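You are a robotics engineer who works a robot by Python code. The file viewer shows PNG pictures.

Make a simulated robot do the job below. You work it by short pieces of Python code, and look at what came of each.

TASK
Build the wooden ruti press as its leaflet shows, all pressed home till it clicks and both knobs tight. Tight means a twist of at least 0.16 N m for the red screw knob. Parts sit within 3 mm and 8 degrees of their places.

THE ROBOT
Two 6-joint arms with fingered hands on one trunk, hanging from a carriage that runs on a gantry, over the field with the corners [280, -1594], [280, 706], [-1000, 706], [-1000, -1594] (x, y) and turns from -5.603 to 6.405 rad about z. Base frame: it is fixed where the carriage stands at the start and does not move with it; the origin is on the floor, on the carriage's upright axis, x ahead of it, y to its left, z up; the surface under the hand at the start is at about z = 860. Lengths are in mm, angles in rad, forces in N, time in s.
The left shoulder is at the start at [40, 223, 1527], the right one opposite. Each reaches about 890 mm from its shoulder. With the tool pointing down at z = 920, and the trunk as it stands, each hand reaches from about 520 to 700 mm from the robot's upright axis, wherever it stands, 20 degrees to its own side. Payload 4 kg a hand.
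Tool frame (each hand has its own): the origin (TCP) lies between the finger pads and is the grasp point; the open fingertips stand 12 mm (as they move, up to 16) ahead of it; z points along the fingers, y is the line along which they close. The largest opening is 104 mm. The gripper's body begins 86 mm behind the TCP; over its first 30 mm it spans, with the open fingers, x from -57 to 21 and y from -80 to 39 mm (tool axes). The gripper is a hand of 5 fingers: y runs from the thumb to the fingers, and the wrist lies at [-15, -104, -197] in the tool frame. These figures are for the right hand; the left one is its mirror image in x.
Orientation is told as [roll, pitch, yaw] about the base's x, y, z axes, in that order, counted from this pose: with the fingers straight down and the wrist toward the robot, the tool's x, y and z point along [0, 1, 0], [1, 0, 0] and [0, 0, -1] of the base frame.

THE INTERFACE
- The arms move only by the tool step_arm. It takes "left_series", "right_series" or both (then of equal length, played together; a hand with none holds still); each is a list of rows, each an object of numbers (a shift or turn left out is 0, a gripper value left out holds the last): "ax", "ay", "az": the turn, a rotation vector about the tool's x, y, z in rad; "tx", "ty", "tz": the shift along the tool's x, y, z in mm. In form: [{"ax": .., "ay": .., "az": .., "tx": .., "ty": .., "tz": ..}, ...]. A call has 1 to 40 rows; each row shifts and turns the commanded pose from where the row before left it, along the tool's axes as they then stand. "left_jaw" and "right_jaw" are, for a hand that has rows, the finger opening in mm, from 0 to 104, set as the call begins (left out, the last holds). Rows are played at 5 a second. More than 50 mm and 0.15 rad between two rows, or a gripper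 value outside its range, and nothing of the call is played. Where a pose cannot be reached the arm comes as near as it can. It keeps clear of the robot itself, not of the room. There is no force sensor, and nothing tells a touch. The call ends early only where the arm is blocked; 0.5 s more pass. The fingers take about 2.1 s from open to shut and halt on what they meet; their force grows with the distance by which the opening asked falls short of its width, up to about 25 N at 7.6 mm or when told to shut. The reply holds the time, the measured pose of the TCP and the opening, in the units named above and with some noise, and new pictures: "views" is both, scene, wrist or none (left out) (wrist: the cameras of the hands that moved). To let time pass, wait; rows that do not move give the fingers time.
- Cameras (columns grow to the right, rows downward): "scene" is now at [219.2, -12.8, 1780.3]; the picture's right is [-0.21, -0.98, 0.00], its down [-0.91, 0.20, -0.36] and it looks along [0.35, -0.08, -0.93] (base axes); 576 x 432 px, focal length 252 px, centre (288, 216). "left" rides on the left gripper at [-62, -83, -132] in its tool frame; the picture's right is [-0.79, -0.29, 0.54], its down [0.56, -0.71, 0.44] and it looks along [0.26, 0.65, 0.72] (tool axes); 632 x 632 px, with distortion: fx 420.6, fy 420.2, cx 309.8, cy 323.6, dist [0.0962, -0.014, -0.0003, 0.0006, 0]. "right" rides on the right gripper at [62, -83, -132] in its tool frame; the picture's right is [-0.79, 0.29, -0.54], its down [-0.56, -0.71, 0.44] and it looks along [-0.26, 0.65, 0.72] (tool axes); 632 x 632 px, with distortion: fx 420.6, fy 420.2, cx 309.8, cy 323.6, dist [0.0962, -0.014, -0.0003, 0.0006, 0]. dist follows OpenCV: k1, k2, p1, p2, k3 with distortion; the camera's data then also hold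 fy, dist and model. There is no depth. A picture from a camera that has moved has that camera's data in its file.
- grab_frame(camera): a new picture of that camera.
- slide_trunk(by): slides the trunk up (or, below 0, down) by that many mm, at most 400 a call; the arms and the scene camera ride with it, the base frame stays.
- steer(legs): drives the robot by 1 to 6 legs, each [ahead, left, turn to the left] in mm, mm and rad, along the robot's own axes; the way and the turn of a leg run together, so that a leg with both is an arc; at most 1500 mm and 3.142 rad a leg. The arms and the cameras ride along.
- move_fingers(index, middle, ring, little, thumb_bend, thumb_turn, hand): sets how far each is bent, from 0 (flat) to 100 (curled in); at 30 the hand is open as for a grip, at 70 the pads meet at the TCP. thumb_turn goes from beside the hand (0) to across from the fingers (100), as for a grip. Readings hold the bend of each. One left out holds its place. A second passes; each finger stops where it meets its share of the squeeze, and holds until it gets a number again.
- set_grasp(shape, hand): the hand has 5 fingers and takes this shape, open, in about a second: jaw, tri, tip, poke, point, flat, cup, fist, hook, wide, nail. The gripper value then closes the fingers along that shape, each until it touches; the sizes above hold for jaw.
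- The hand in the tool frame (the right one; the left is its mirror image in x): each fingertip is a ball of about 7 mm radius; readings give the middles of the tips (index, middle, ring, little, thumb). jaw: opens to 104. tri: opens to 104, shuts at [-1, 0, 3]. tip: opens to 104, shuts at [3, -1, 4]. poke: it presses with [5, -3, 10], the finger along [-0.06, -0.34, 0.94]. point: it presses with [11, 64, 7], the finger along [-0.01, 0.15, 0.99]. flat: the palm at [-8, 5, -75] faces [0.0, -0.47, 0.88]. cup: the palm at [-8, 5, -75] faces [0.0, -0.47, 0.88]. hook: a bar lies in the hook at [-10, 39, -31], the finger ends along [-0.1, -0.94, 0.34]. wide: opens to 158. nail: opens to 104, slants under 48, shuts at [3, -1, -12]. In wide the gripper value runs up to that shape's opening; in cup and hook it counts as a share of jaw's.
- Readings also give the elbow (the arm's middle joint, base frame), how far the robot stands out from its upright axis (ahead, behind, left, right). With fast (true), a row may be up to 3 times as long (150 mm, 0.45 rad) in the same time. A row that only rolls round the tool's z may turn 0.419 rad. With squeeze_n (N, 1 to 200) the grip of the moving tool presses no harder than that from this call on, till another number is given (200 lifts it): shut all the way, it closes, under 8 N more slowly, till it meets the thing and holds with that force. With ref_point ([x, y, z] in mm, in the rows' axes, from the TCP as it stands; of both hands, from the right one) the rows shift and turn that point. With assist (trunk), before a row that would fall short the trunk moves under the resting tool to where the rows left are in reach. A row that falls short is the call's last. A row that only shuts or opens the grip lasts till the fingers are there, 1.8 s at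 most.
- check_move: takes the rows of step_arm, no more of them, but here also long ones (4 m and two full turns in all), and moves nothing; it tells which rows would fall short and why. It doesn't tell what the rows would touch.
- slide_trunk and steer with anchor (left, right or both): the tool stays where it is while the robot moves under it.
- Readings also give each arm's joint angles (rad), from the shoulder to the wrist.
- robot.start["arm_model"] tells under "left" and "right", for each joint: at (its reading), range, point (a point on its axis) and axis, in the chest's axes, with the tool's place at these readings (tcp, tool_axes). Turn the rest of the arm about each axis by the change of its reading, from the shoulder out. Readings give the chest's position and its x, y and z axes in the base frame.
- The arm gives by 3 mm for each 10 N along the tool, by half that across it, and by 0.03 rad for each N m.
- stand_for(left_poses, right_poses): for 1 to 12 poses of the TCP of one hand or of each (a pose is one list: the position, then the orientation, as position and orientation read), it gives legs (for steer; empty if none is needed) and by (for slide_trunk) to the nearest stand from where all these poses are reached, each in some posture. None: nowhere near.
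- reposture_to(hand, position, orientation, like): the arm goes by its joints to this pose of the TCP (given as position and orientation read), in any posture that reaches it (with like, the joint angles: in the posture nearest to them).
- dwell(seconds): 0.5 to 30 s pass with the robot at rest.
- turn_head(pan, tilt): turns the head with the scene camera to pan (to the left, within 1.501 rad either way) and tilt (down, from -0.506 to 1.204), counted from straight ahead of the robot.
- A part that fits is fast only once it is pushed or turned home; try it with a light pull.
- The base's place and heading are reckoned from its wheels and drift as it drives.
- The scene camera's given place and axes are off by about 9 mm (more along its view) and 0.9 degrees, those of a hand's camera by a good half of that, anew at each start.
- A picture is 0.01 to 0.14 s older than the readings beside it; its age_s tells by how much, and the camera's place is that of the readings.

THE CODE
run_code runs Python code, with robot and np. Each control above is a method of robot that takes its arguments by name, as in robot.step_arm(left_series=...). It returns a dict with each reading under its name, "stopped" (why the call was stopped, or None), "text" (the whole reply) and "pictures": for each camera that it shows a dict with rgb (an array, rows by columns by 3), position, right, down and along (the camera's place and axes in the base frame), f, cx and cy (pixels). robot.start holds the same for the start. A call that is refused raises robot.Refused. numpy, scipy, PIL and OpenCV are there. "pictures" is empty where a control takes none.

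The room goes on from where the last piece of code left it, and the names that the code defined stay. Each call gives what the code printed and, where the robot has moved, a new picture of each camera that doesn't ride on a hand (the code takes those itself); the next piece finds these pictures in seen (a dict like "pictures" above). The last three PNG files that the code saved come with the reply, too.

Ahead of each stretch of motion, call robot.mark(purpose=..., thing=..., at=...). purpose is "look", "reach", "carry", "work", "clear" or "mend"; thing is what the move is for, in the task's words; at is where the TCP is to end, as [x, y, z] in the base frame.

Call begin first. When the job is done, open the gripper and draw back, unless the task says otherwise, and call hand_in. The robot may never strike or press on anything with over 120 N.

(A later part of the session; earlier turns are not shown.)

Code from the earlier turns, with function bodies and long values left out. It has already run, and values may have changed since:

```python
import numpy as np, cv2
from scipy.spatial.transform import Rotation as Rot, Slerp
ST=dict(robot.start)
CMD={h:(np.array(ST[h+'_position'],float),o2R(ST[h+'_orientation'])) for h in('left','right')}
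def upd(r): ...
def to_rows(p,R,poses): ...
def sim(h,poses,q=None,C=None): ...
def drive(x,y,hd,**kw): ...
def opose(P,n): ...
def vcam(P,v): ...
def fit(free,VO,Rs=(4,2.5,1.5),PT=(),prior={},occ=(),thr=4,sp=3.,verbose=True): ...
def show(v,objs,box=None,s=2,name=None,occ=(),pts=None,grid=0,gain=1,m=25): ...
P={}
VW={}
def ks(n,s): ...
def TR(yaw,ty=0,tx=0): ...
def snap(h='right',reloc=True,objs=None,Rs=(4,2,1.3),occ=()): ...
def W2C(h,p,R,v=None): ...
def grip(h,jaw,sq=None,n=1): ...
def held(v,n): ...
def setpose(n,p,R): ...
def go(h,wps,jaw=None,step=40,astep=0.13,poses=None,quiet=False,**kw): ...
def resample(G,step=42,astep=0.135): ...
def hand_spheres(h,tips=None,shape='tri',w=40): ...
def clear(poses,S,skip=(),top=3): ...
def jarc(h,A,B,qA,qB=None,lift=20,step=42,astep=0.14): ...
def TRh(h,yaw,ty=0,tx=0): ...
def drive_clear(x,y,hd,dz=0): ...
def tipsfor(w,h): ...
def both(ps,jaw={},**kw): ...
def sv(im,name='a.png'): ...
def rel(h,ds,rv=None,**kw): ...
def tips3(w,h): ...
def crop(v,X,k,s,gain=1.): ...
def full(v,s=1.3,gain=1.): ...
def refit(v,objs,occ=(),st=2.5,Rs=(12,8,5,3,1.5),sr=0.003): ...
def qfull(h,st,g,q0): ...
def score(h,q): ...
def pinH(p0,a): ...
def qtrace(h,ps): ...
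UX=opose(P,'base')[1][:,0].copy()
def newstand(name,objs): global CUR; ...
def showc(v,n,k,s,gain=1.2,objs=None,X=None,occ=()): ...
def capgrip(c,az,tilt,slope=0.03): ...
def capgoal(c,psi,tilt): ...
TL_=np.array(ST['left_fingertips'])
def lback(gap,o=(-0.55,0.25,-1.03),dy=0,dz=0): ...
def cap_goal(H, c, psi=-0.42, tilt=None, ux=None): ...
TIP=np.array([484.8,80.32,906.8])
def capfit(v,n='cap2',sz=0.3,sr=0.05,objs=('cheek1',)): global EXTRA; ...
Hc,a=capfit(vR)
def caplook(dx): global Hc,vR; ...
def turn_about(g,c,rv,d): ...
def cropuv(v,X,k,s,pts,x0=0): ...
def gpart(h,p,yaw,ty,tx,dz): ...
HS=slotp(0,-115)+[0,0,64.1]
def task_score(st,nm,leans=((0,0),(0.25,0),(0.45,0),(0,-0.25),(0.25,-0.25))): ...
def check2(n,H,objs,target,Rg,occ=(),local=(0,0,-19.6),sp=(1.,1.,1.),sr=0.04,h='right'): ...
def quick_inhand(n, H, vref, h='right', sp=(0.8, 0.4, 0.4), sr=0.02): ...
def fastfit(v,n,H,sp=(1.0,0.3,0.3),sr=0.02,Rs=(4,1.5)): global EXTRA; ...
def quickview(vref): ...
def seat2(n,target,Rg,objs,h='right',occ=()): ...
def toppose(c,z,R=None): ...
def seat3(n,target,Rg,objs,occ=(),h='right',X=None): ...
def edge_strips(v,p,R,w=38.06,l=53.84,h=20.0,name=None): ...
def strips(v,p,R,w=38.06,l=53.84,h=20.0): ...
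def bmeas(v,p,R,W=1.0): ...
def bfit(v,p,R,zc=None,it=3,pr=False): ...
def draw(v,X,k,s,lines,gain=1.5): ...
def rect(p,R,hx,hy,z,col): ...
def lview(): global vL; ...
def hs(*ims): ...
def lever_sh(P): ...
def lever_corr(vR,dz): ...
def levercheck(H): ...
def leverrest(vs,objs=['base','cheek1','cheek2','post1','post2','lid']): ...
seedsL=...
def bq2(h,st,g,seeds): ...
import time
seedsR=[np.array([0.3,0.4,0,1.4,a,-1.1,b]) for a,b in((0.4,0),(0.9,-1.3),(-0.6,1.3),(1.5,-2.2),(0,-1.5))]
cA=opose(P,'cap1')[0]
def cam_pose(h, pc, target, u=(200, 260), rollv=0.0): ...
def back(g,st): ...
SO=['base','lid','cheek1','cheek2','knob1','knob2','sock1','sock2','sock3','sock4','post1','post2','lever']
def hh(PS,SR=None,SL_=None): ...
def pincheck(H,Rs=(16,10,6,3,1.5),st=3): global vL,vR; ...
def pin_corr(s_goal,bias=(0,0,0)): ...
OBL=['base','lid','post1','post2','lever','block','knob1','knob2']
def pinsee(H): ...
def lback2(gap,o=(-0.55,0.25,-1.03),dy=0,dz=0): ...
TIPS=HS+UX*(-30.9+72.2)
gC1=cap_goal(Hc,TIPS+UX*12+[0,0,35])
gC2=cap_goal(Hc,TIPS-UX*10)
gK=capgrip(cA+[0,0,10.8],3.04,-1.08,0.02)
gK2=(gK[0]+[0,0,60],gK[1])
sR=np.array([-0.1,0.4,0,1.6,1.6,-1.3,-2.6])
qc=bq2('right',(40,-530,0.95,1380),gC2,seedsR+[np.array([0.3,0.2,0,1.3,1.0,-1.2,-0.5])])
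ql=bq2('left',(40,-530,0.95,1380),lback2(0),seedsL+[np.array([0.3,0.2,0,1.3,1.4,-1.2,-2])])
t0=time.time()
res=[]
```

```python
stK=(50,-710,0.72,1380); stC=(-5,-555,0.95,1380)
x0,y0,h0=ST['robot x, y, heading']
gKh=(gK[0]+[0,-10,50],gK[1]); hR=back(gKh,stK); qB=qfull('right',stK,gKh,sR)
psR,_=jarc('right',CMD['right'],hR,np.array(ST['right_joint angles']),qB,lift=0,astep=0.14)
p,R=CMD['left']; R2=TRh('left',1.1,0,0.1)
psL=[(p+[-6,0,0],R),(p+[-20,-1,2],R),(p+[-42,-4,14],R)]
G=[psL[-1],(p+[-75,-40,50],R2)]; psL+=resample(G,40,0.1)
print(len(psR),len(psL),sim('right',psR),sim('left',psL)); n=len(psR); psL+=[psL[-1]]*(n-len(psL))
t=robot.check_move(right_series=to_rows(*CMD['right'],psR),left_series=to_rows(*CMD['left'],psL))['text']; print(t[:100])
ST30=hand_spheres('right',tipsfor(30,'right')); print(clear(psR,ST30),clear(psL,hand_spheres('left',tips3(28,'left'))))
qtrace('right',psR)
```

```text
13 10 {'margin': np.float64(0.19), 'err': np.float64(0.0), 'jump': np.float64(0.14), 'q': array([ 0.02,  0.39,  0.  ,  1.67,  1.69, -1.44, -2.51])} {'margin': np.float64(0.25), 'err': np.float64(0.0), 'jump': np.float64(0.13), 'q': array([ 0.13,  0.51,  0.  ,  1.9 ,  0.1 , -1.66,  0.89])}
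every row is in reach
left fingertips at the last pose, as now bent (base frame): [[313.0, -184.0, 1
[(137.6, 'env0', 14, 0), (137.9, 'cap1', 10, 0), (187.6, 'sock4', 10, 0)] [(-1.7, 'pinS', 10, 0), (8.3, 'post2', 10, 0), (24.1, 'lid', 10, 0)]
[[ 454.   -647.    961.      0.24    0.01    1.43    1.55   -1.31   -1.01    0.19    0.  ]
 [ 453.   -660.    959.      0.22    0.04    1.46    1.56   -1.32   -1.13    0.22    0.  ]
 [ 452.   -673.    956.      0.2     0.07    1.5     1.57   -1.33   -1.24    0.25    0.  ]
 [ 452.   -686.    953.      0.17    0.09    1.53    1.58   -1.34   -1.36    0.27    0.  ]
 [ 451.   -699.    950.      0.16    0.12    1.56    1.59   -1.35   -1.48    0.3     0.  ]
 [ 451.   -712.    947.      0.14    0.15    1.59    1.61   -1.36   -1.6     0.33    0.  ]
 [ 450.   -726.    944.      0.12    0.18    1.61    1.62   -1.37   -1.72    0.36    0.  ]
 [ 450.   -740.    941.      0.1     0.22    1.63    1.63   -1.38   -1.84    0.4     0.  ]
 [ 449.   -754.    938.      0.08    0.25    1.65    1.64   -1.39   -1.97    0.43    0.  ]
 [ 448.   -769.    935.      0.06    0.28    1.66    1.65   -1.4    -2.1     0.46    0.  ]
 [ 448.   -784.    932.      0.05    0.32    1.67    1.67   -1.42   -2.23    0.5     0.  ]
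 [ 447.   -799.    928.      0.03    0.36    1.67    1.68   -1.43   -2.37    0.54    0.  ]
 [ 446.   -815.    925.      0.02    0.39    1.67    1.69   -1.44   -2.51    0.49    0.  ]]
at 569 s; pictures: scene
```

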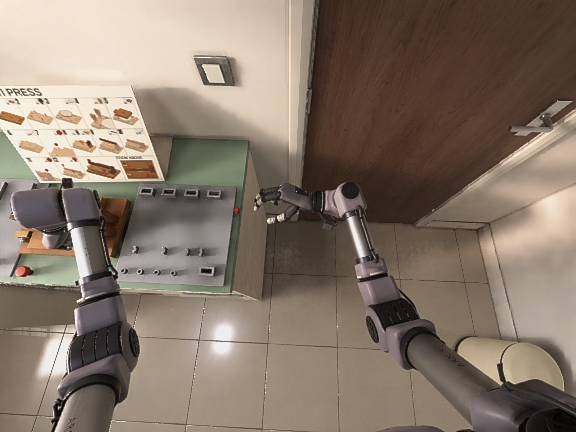

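```python
robot.mark(purpose='reach',thing='red cap',at=gK[0].round().tolist())
upd(robot.set_grasp(shape='tip',hand='right'))
p,R=CMD['left']
psL=[(p+[-0.5,0.5,0],R),(p+[-1.5,1.2,0],R),(p+[-2.5,2,0],R),(p+[-4,2,0],R),(p+[-12,1.5,0],R),(p+[-28,0,4],R),(p+[-46,-6,18],R)]
psL+=resample([psL[-1],(p+[-75,-40,50],R2)],40,0.11); n=max(len(psL),len(psR)); psL+=[psL[-1]]*(n-len(psL))
print(len(psL),clear(psL[3:],hand_spheres('left',tips3(38,'left'))))
both({'right':psR,'left':psL},jaw={'left':38,'right':32})
vR=snap('right',reloc=False); vL=snap('left',reloc=False)
sv(hs(full(vL),full(vR)))
print(drive_clear(*stK[:3]))
```

```text
13 [(5.0, 'pinS', 10, 1), (6.7, 'post2', 10, 0), (20.3, 'lid', 10, 0)]
right pos [ 447.  -814.7  924.4] ori [-1.068 -0.212  2.52 ] d [ 0.7  0.2 -0.4] da [0.002 0.002 0.002] w 32.7 t 573.1 chest [-26.9, -767.1, 1380.2]
left pos [ 300.4 -192.8 1005.2] ori [0.001 0.099 1.095] d [0.2 1.2 0. ] da [ 0.001  0.    -0.005] w 36.2 t 573.1 chest [-26.9, -767.1, 1380.2]
R228 tool [ 443.56 -814.6   925.2 ] true-cmd [-2.72  0.31  0.41] [0.0036 0.0054 0.0034] tips [[6.9, 21.7, 4.2], [-9.5, -4.1, -46.7], [0.1, -24.3, 2.5]]
L229 tool [ 298.   -191.74 1006.17] true-cmd [-2.15  2.25  0.98] [ 0.0006  0.0019 -0.0041] tips [[-7.9, 26.1, 4.9], [11.2, 26.1, 4.3], [-0.9, -27.0, 2.4]]
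{'left': ([(59.3, 'pinS', 10, 0), (69.3, 'post2', 10, 0)], array([  93.,  -49., 1005.])), 'right': ([(41.9, 'cap1', 14, 24), (49.2, 'env2', 14, 24)], array([ 497., -544.,  924.]))}
at 573 s; pictures: scene, a.png
```

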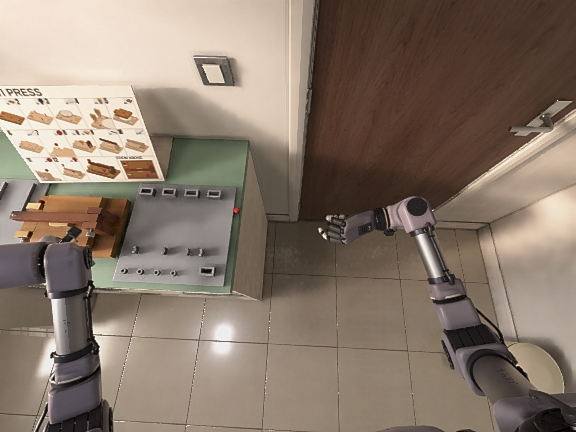

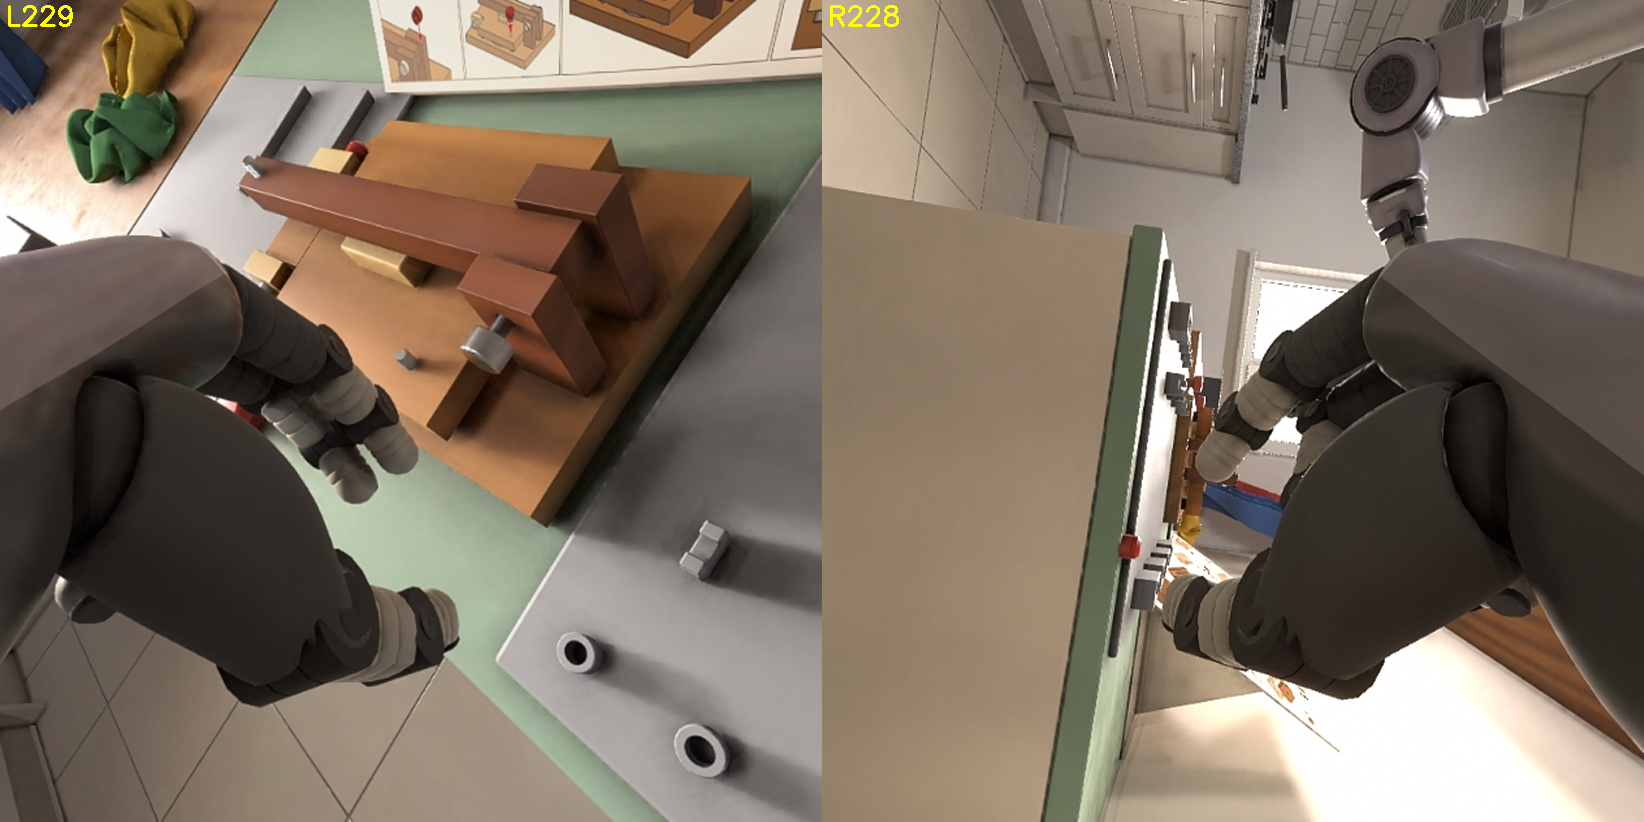

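```python
refit(vL,OBL,occ=['pinS'],st=3,Rs=(12,8,5,3,1.5)); P['pinS.x']-=3; fit(ks('pinS','x'),{vL:['pinS']},Rs=(8,5,3,1.5),occ=['post1','post2','lever'],sp=1.5); print('gap',389.06-P['pinS.x'])
drive(*stK[:3]); newstand('st15',SO); stn=(*ST['robot x, y, heading'],1380)
vR=snap('right',reloc=False)
sv(hs(show(vR,['cap1','sock1','sock2','sock3','sock4','base','post1','post2'],s=1.3,gain=1.2),full(vR)))
```

```text
edges {'L229': (1319, 0.28)} pts 
L229.t0=2.03(0.15)  L229.t1=-1.64(0.13)  L229.t2=-0.91(0.14)  L229.r0=0.0033(0.0005)  L229.r1=-0.0028(0.0006)  L229.r2=-0.0015(0.0003)
L229 tool [ 300.54 -192.91 1005.5 ] true-cmd [0.39 1.09 0.31] [ 0.0039 -0.0009 -0.0056] tips [[-7.9, 26.1, 4.9], [11.2, 26.1, 4.3], [-0.9, -27.0, 2.4]]
edges {'L229': (101, 0.56)} pts 
pinS.x=380.17(0.08)
gap 8.885557911680337
None [50.0, -709.0, 0.723] [49.1, -710.0, 1380.5]
edges {'S230': (447, 0.28)} pts 
st15.x=-2.09(0.22)  st15.y=-0.00(0.32)  st15.a=-0.0000(0.0015)
R231 tool [ 495.35 -544.94  923.73] true-cmd [-0.95 -0.04 -0.07] [0.0005 0.0013 0.0006] tips [[6.9, 21.7, 4.2], [-9.5, -4.1, -46.7], [0.1, -24.3, 2.5]]
at 575 s; pictures: scene, a.png
```

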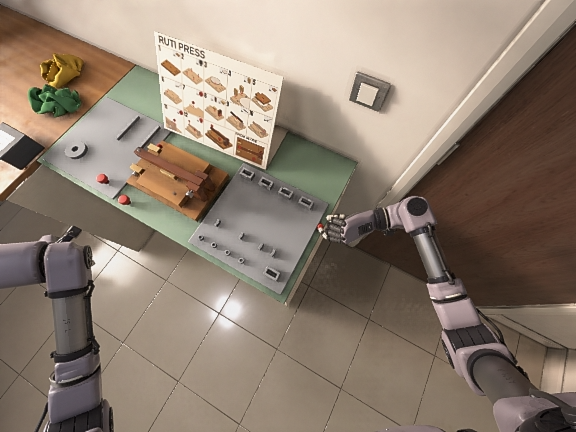

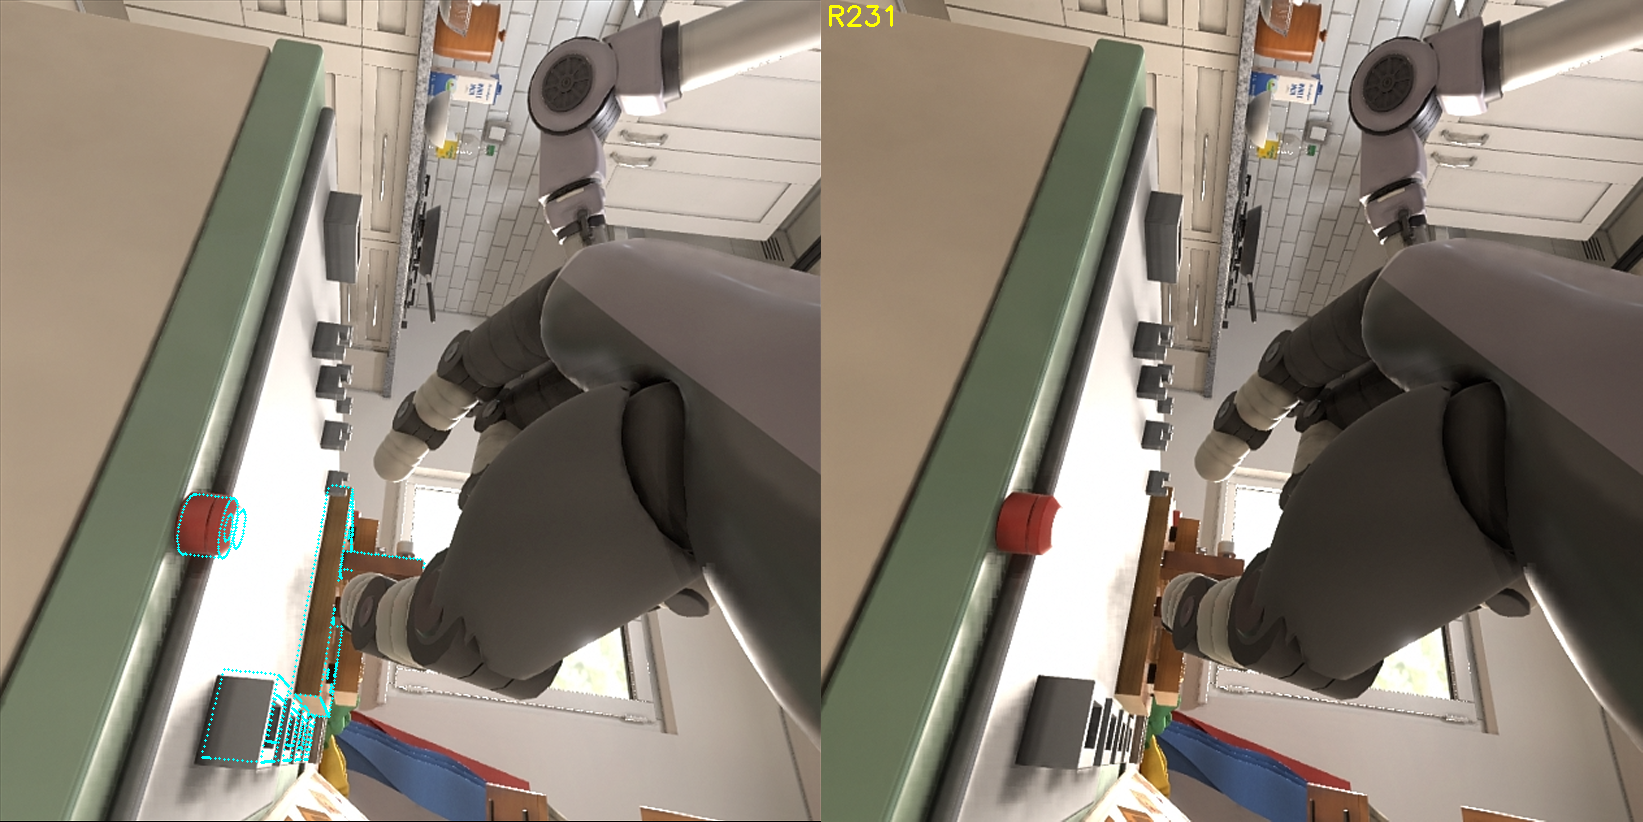

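```python
refit(vR,['sock3','sock4','post1','base'],occ=['lid','lever','sock1','sock2'],st=2,Rs=(10,6,4,2.5,1.3))
fit(['cap1.x','cap1.y'],{w:['cap1'] for w in(vR,'L209','L211','L213')},Rs=(5,3,2,1.2),sp=1.0)
cA=opose(P,'cap1')[0]; print(cA)
def lines_on(v,X,k,s,gain=1.3):
    L_=[(np.array([440,y,868.]),np.array([560,y,868.]),(0,255,0)) for y in(-518,)]+[(np.array([440,y,859.6]),np.array([560,y,859.6]),(255,255,0)) for y in(-540,)]
    return draw(v,X,k,s,L_,gain)
sv(hs(showc(vR,'cap1',60,6.5,1.2),showc('L209','cap1',40,9.7,1.2)),'a.png'); sv(hs(lines_on(vR,cA,80,5),lines_on('L209',cA,60,6.6)),'b.png')
```

```text
edges {'R231': (759, 0.31)} pts 
R231.t0=-3.28(0.13)  R231.t1=1.19(0.55)  R231.t2=0.70(0.15)  R231.r0=0.0000(0.0004)  R231.r1=-0.0003(0.0010)  R231.r2=-0.0055(0.0004)
R231 tool [ 492.92 -543.45  924.42] true-cmd [-3.38  1.45  0.62] [ 0.0006  0.001  -0.0048] tips [[6.9, 21.7, 4.2], [-9.5, -4.1, -46.7], [0.1, -24.3, 2.5]]
edges {'R231': (158, 0.52), 'L209': (189, 0.48), 'L211': (191, 0.38), 'L213': (180, 0.6)} pts 
cap1.x=497.67(0.05)  cap1.y=-532.49(0.04)
[ 497.66995579 -532.48922853  859.6       ]
at 575 s; pictures: a.png, b.png
```

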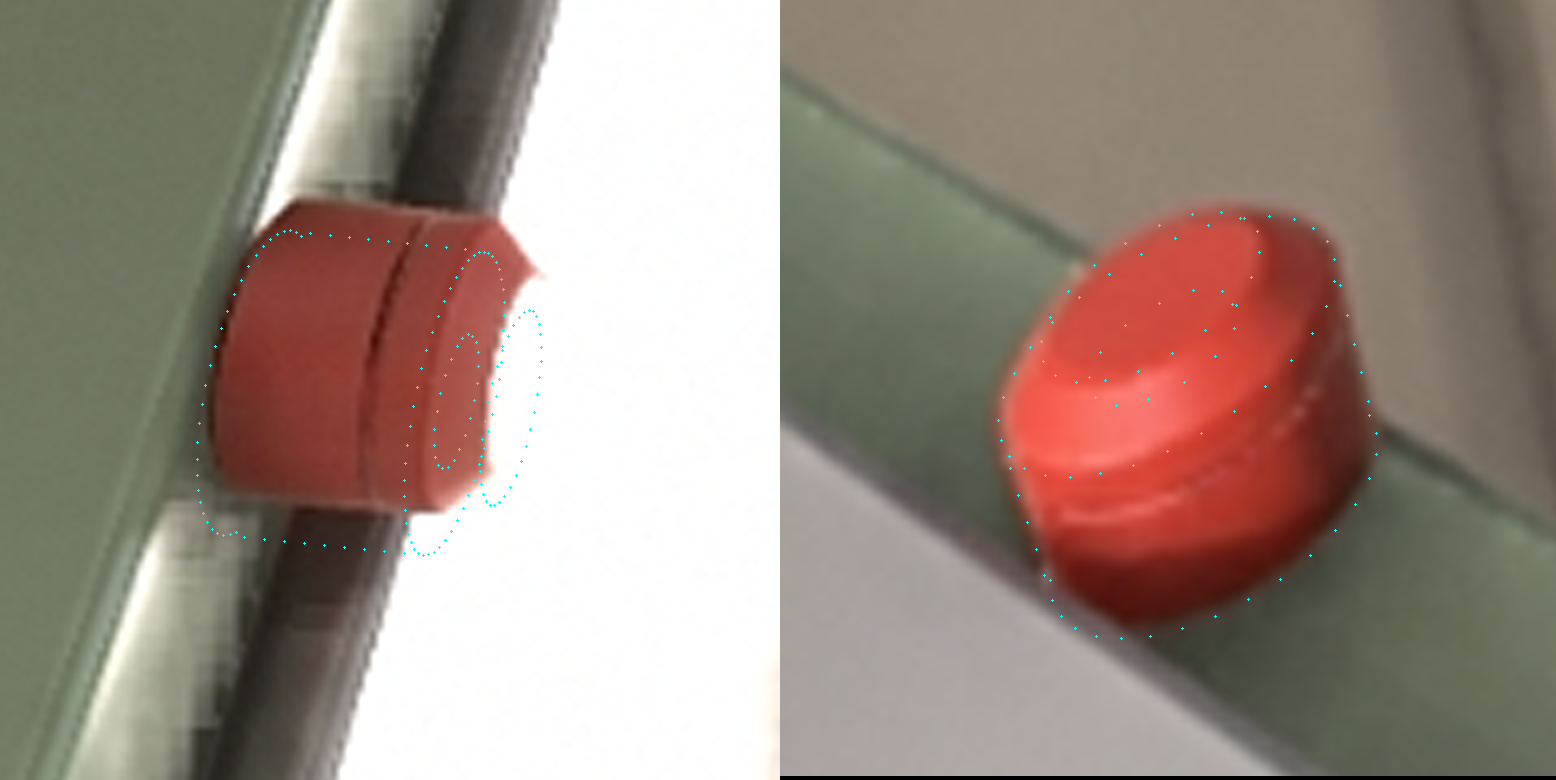

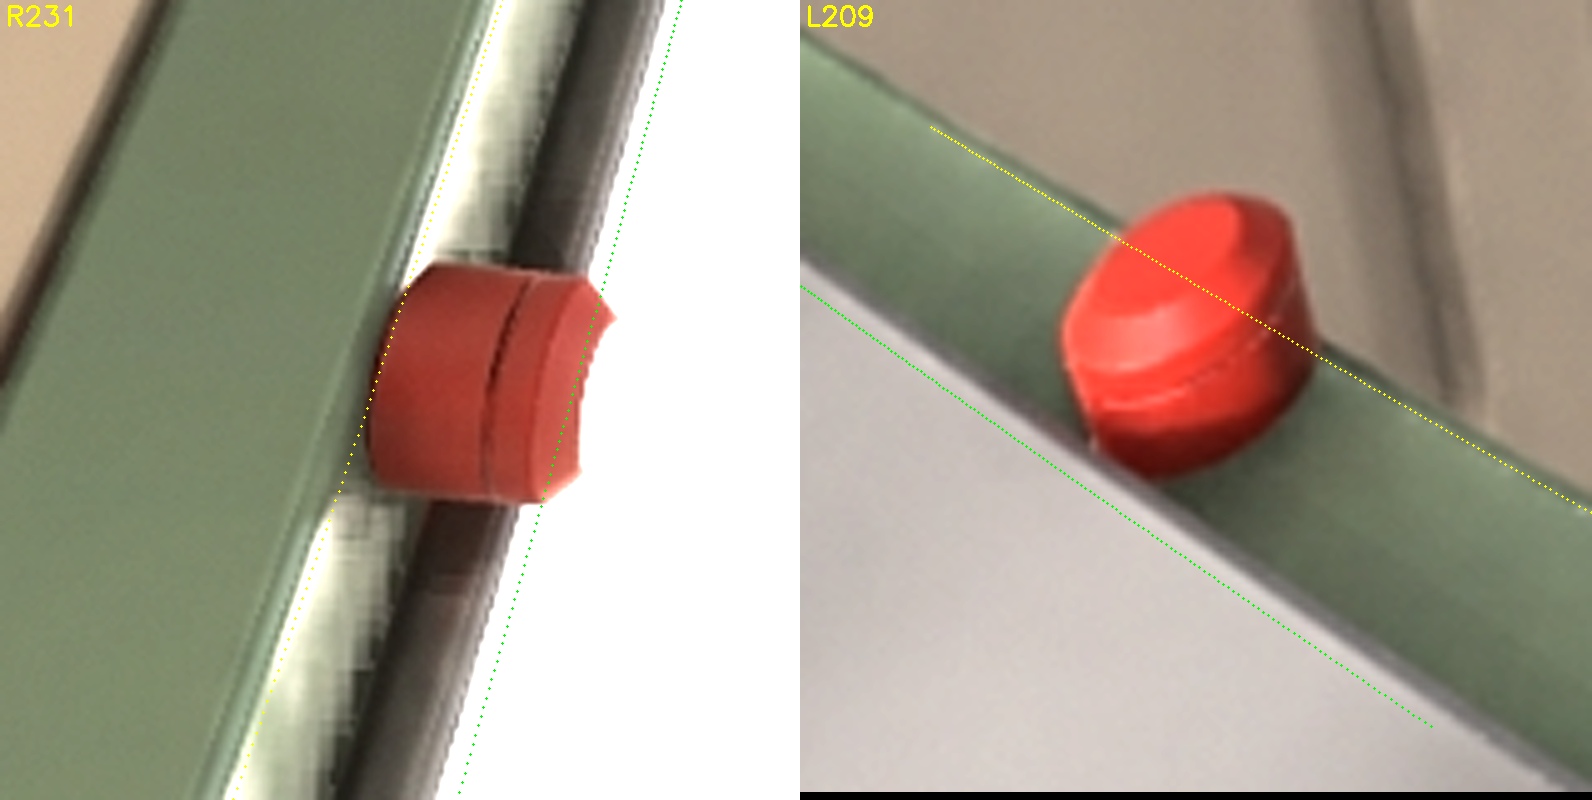

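```python
cA0=cA.copy()
def capbench(v):
    fit(['cap1.x','cap1.y'],{v:['cap1']},Rs=(8,5,3,2,1.2),sp=1.0,prior={'cap1.x':(P['cap1.x'],2),'cap1.y':(cA0[1],1.)}); c=opose(P,'cap1')[0]; print(c.round(2)); return c
cA=capbench(vR)
gK=capgrip(cA+[0,0,10.8],3.08,-1.08,0.02); ST28=hand_spheres('right',tipsfor(28,'right')); print(clear(gK,ST28,top=4))
C=W2C('right',*gK); go('right',None,poses=[(C[0]+[0,-4,30],C[1]),(C[0]+[0,-2,16],C[1])],jaw=28)
vR=snap('right',reloc=False); refit(vR,['sock3','sock4','post1','base'],occ=['lid','lever','sock1','sock2'],st=2,Rs=(10,6,4,2.5,1.3)); cA=capbench(vR)
sv(hs(show(vR,['cap1','sock3','sock4','base','post1'],s=1.3,gain=1.2),showc(vR,'cap1',80,5.1,1.2)))
```

```text
edges {'R231': (235, 0.43)} pts 
cap1.x=495.52(0.06)  cap1.y=-532.89(0.13)
[ 495.52 -532.89  859.6 ]
[(1.0, 'env0', 14, 0), (3.3, 'cap1', 14, 0), (52.4, 'sock4', 14, 0), (125.8, 'sock3', 14, 0)]
right pos [ 498.2 -536.3  890.8] ori [-1.075 -0.21   3.021] d [0.5 1.5 0.6] da [0.008 0.001 0.004] w 26.1 t 575.8 chest [50.9, -708.3, 1380.0]
R232 tool [ 494.91 -536.06  891.94] true-cmd [-2.79  1.76  1.76] [ 0.0071 -0.0001  0.005 ] tips [[7.0, 17.1, 3.7], [-9.7, -3.3, -48.3], [-0.3, -18.2, 1.4]]
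edges {'R232': (408, 0.44)} pts 
R232.t0=-0.29(0.16)  R232.t1=2.08(0.63)  R232.t2=-0.73(0.19)  R232.r0=0.0006(0.0009)  R232.r1=0.0005(0.0018)  R232.r2=-0.0011(0.0006)
R232 tool [ 494.79 -533.92  891.33] true-cmd [-2.9   3.91  1.15] [0.0076 0.0004 0.0039] tips [[7.0, 17.1, 3.7], [-9.7, -3.3, -48.3], [-0.3, -18.2, 1.4]]
edges {'R232': (314, 0.42)} pts 
cap1.x=496.38(0.12)  cap1.y=-533.27(0.26)
[ 496.38 -533.27  859.6 ]
at 576 s; pictures: scene, a.png
```

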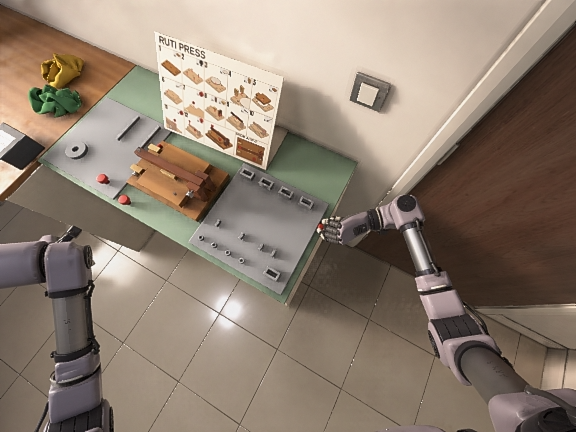

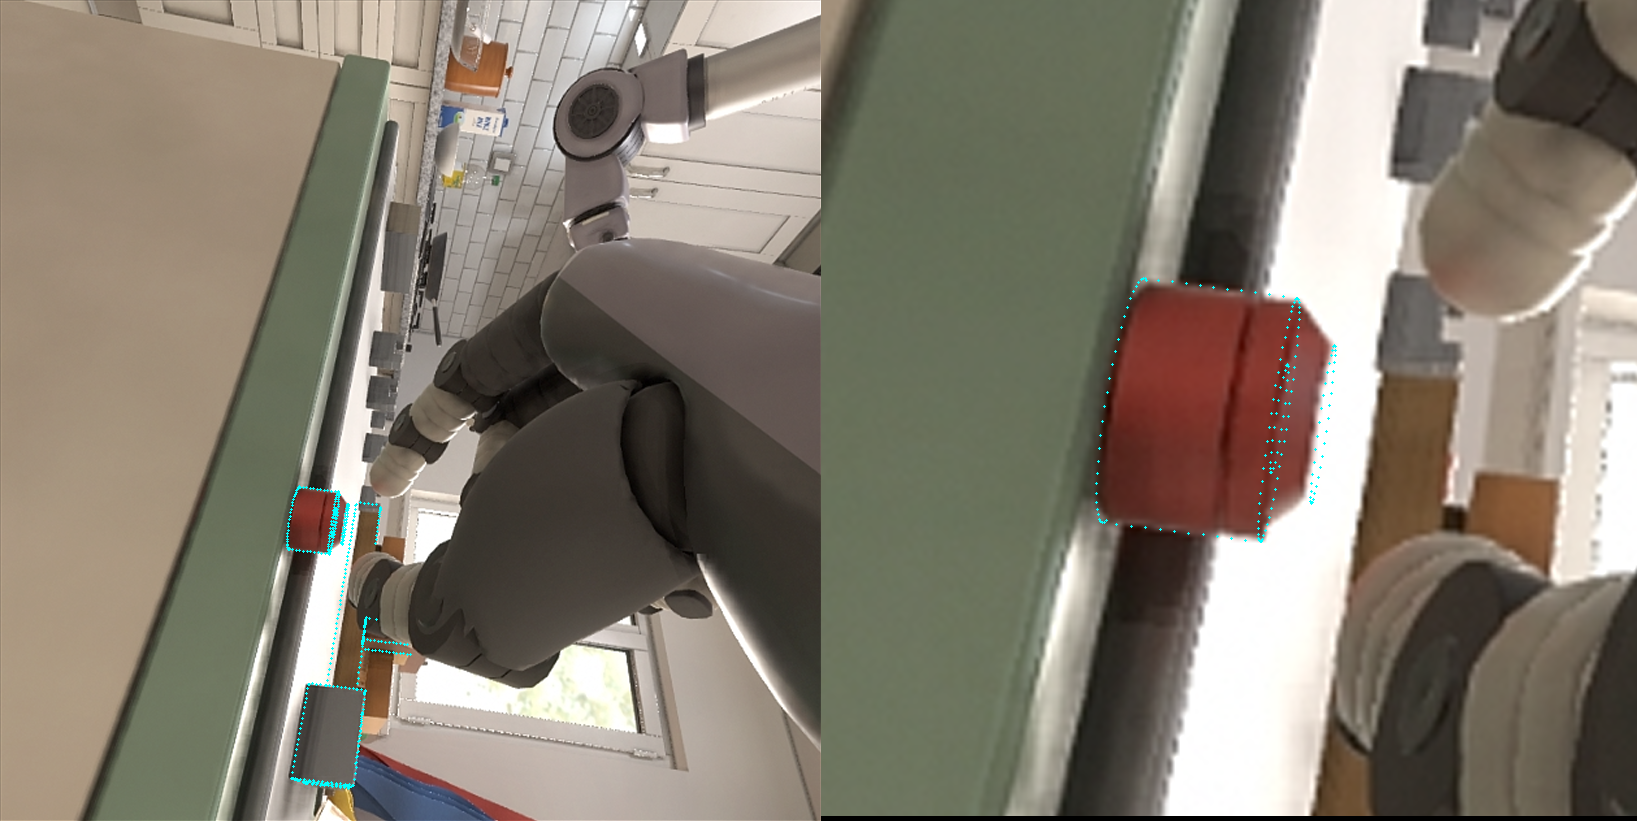

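```python
cA=np.array([495.93,-532.6,859.6]); P['cap1.x'],P['cap1.y']=cA[:2]
gK=capgrip(cA+[0,0,10.8],3.08,-1.08,0.02); C=W2C('right',*gK); print(C[0],CMD['right'][0])
go('right',None,poses=[(C[0]+[0,0,7],C[1]),(C[0]+[0,0,2],C[1]),C])
vR=snap('right',reloc=False); refit(vR,['sock3','sock4','base'],occ=['lid','lever','sock1','sock2'],st=1.5,Rs=(6,4,2.5,1.3))
print(held(vR,'cap1')[0]); sv(hs(showc(vR,'cap1',80,5.1,1.2),crop(vR,cA+[0,0,8],80,5.1,1.2)))
sv(hs(*[crop(w,opose(P,'lid')[0],1,1) if False else cv2.resize(VW[w]['pic']['rgb'][300:490,230:420],None,fx=4,fy=4,interpolation=cv2.INTER_CUBIC) for w in('R151','R152')]),'b.png')
```

```text
[ 497.62056975 -537.9910925   873.65045433] [ 497.69264608 -537.82473231  890.17837288]
right pos [ 497.8 -536.4  874.1] ori [-1.062 -0.207  3.011] d [0.2 1.6 0.4] da [ 0.002 -0.001  0.005] w 28.6 t 576.7 chest [51.0, -708.2, 1380.0]
R233 tool [ 495.19 -535.97  874.98] true-cmd [-2.44  2.02  1.33] [0.0027 0.0026 0.0044] tips [[7.0, 20.0, 3.2], [-10.5, -4.5, -47.0], [-0.8, -22.2, 3.8]]
edges {'R233': (399, 0.45)} pts 
R233.t0=-1.21(0.18)  R233.t1=3.93(0.56)  R233.t2=2.57(0.12)  R233.r0=-0.0105(0.0005)  R233.r1=-0.0075(0.0014)  R233.r2=-0.0017(0.0007)
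R233 tool [ 494.2  -531.87  875.47] true-cmd [-3.42  6.12  1.82] [-0.0079 -0.0048  0.0027] tips [[7.0, 20.0, 3.2], [-10.5, -4.5, -47.0], [-0.8, -22.2, 3.8]]
[13.44037874 -4.95532931  7.09126409]
at 577 s; pictures: scene, a.png, b.png
```

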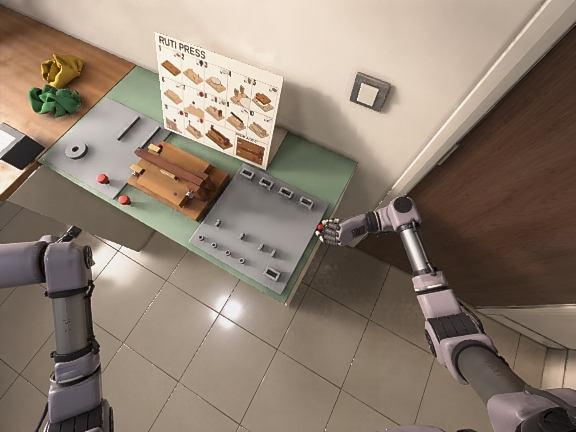

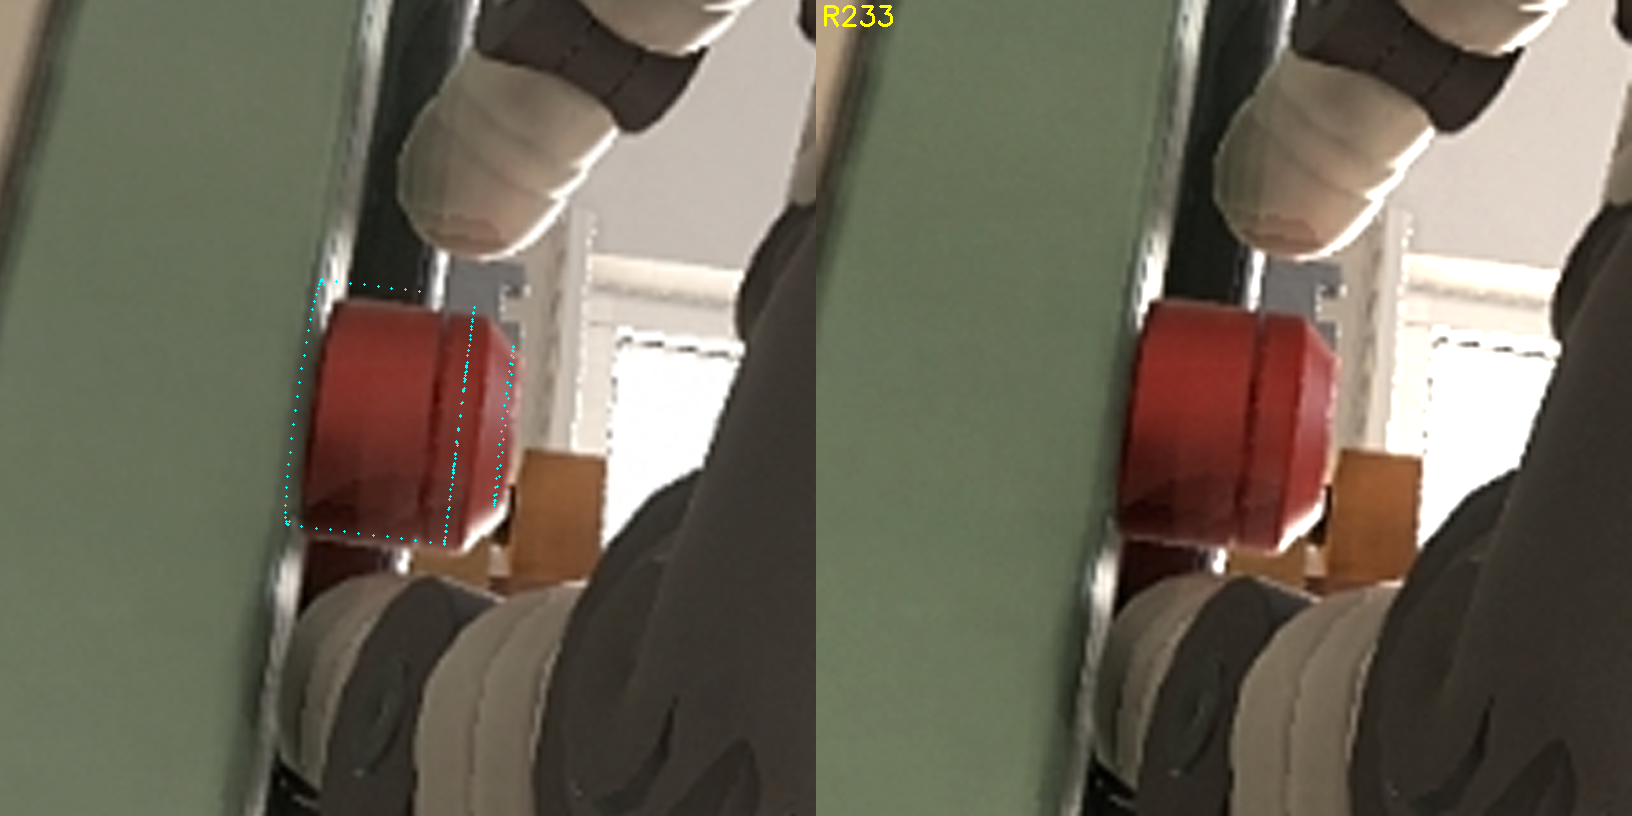

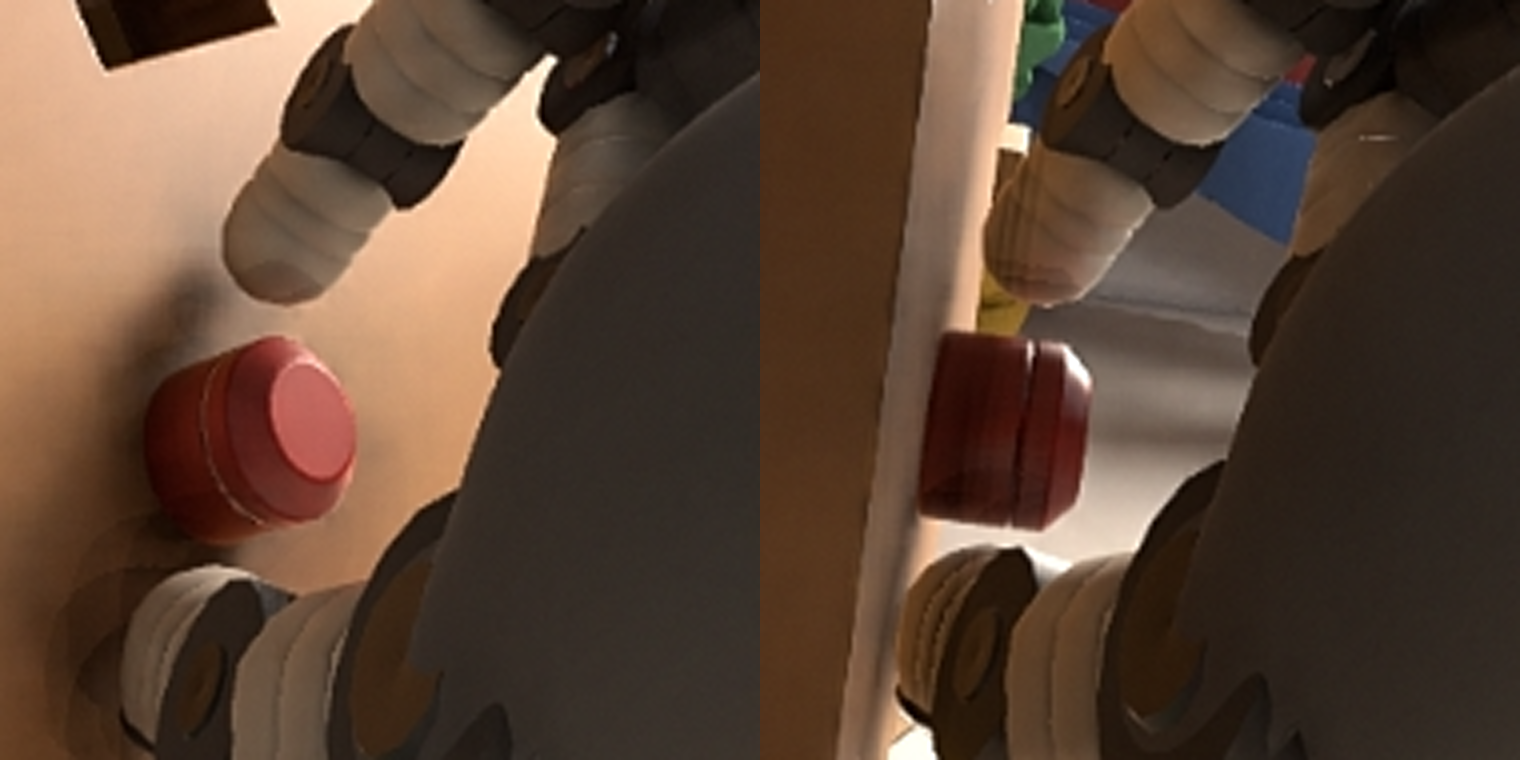

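```python
from scipy.ndimage import map_coordinates
def capsize(w):
    im=VW[w]['pic']['rgb'].astype(float)[360:460,250:340]; r=(im[...,0]-im[...,1])/(im.sum(2)+30); big=cv2.resize(r,None,fx=8,fy=8,interpolation=cv2.INTER_CUBIC)
    th=0.5*(np.percentile(r,92)+0.08); m=(big>th).astype(np.uint8); n_,lab,stt,cen=cv2.connectedComponentsWithStats(m); i=1+stt[1:,4].argmax()
    pts=np.argwhere(lab==i)[:,::-1].astype(np.float32); rc=cv2.minAreaRect(pts); return np.round(np.array(rc[0])/8+[250,360],2),np.round(np.array(rc[1])/8,2),round(rc[2],1)
for w in('R152',vR): print(w,capsize(w),VW[w]['tips'][[0,4]].tolist())
ims=[cv2.resize(np.clip(VW[w]['pic']['rgb'][330:480,230:370]*1.4,0,255).astype(np.uint8),None,fx=5.5,fy=5.5,interpolation=cv2.INTER_CUBIC) for w in('R152',vR)]
for im in ims:
    im[::55,::5]=(0,255,255); im[::5,::55]=(0,255,255)
sv(hs(*ims))
print(VW['R152']['cmd'][0],VW['R153']['tips'])
```

```text
R152 (array([291.27, 407.22]), array([40.39, 45.73]), 6.5) [[7.1, 19.7, 4.3], [-2.3, -22.6, 3.2]]
R233 (array([288.51, 407.61]), array([39.92, 44.85]), 6.4) [[7.0, 20.0, 3.2], [-0.8, -22.2, 3.8]]
[465.91969006 -59.77402384 934.27526472] [[  6.5  11.5   4.4]
 [-10.1  -4.  -49.9]
 [-26.   -6.9 -58.4]
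 [-41.1 -10.9 -63.6]
 [ -1.2 -15.2   2.6]]
at 577 s; pictures: a.png
```

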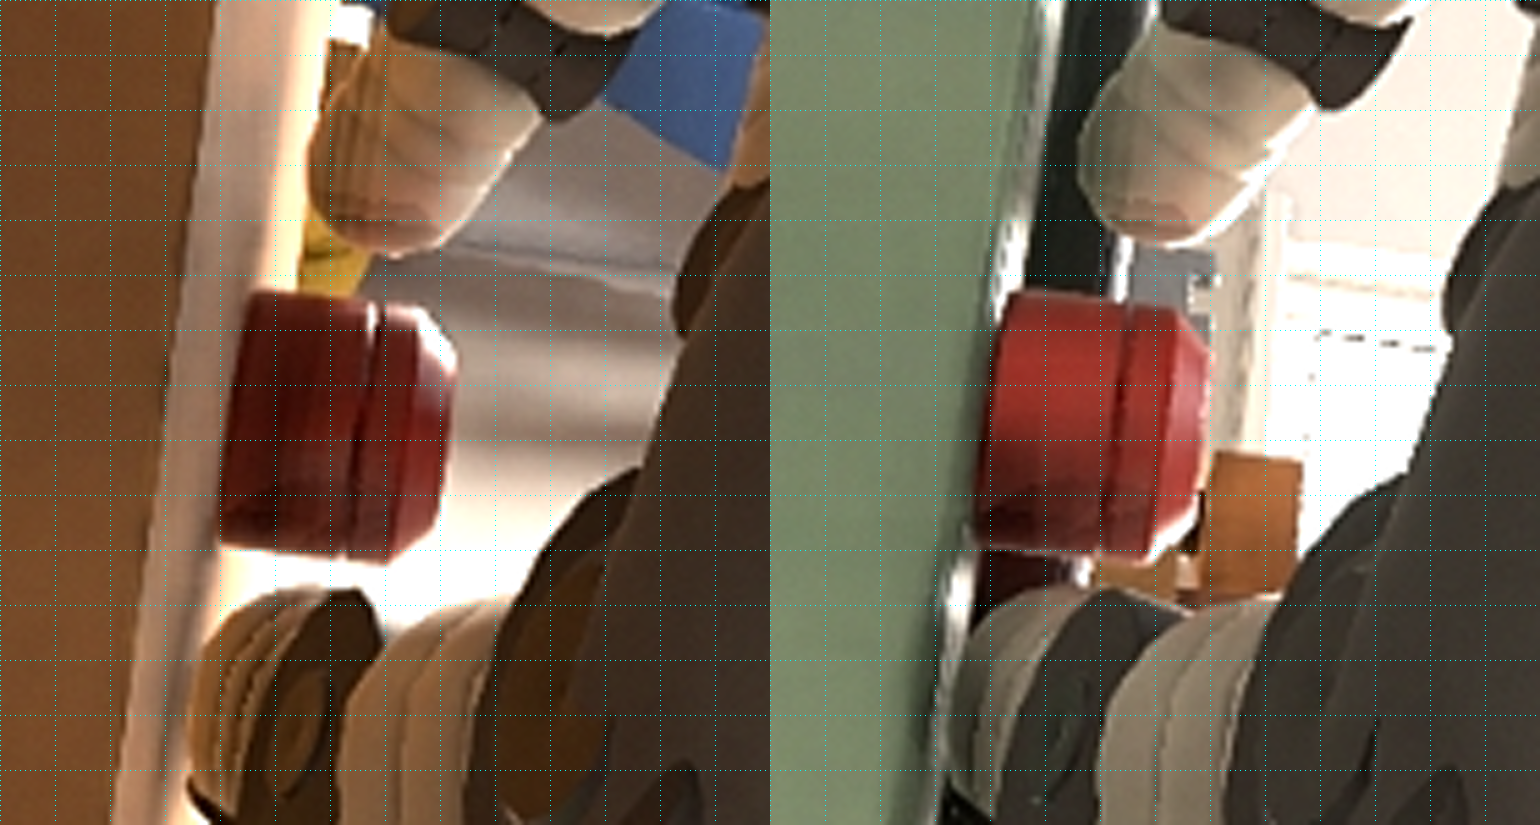

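```python
rel('right',[(0,0.3,-0.8)],quiet=True)
grip('right',0,12)
vG=snap('right',reloc=False); print(capsize(vG),capsize('R153'))
sv(hs(*[cv2.resize(np.clip(VW[w]['pic']['rgb'][330:480,230:370]*1.4,0,255).astype(np.uint8),None,fx=5.5,fy=5.5,interpolation=cv2.INTER_CUBIC) for w in('R153',vG)]))
```

```text
grip None 15.3 [[6.2, 11.9, 3.9], [-10.1, -4.0, -52.4], [-1.4, -14.6, 2.2]] t 578.7
R234 tool [ 495.34 -536.57  873.65] true-cmd [-2.28  1.13  0.8 ] [-0.0001  0.0027  0.0047] tips [[6.2, 11.9, 3.9], [-10.1, -4.0, -52.4], [-1.4, -14.6, 2.2]]
(array([294.93, 409.92]), array([44.38, 53.31]), 3.7) (array([293.28, 405.75]), array([40.45, 51.11]), 4.1)
at 579 s; pictures: scene, a.png
```

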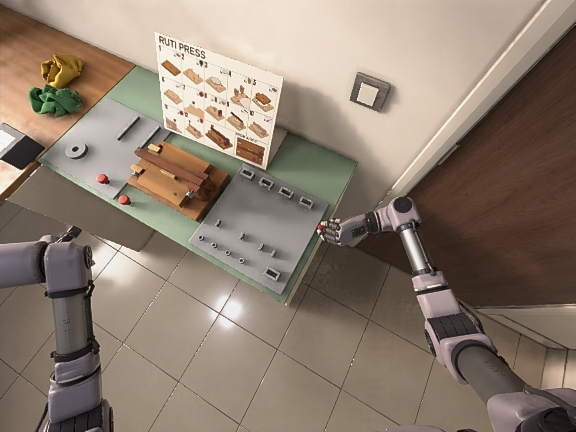

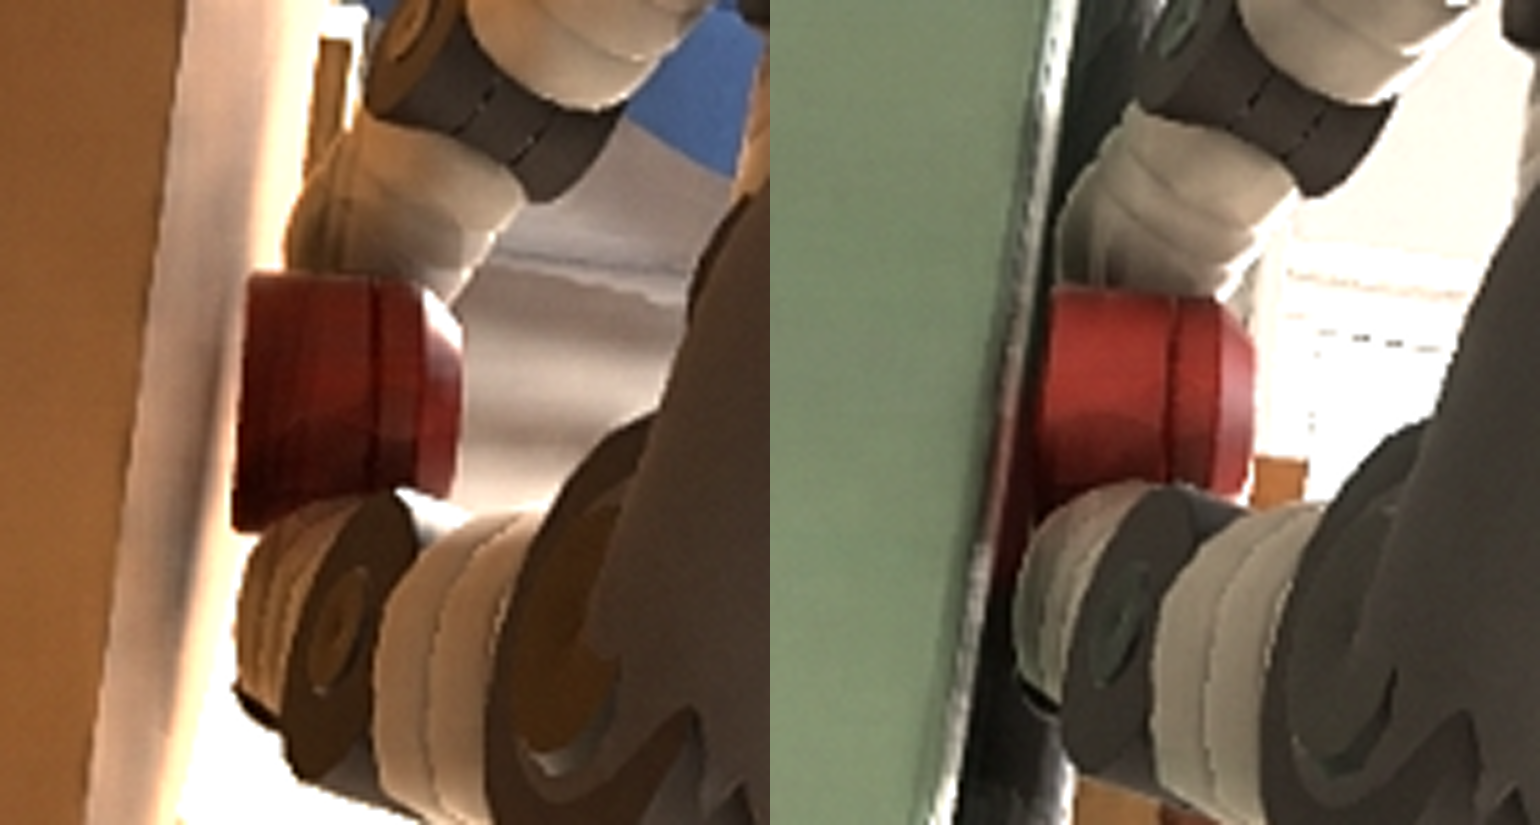

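```python
robot.mark(purpose='carry',thing='red cap',at=gC1[0].round().tolist())
rel('right',[(0,0,6),(0,1,14),(0,8,32),(0,22,62)]); print(ST['right_fingertips'])
vG=snap('right',reloc=False); sv(hs(*[cv2.resize(np.clip(VW[w]['pic']['rgb'][330:480,230:370]*1.4,0,255).astype(np.uint8),None,fx=5.5,fy=5.5,interpolation=cv2.INTER_CUBIC) for w in('R154',vG)]))
dc=drive_clear(*stC[:3]); print(dc)
assert dc['right'][0][0][0]>25 and dc['left'][0][0][0]>25 and ST['right_gripper_width']>12
drive(*stC[:3]); newstand('st16',SO); stn=(*ST['robot x, y, heading'],1380)
```

```text
right pos [ 498.7 -515.   936.1] ori [-1.061 -0.207  3.009] d [1.1 0.7 1.2] da [ 0.001 -0.001  0.004] w 14.5 t 580.2 chest [50.9, -708.4, 1380.0]
[[7.3, 12.2, 3.7], [-10.1, -1.9, -59.4], [-26.4, -5.2, -66.3], [-43.0, -6.0, -70.8], [-1.0, -13.2, 2.3]]
R235 tool [ 496.02 -513.74  935.01] true-cmd [-1.6   1.95  0.16] [-0.0018  0.0014  0.0061] tips [[7.3, 12.2, 3.7], [-10.1, -1.9, -59.4], [-1.0, -13.2, 2.3]]
{'left': ([(184.5, 'env0', 10, 0), (200.4, 'knob1', 10, 0)], array([-112.,   98., 1004.])), 'right': ([(20.5, 'sock4', 7, 18), (32.6, 'sock3', 7, 24)], array([ 388., -265.,  936.]))}
Traceback (most recent call last):
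  File "code388", line 5, in <module>
    assert dc['right'][0][0][0]>25 and dc['left'][0][0][0]>25 and ST['right_gripper_width']>12
           ^^^^^^^^^^^^^^^^^^^^^^^^^^^^^^^^^^^^^^^^^^^^^^^^^^^^^^^^^^^^^^^^^^^^^^^^^^^^^^^^^^^
AssertionError
at 580 s; pictures: scene, a.png
```

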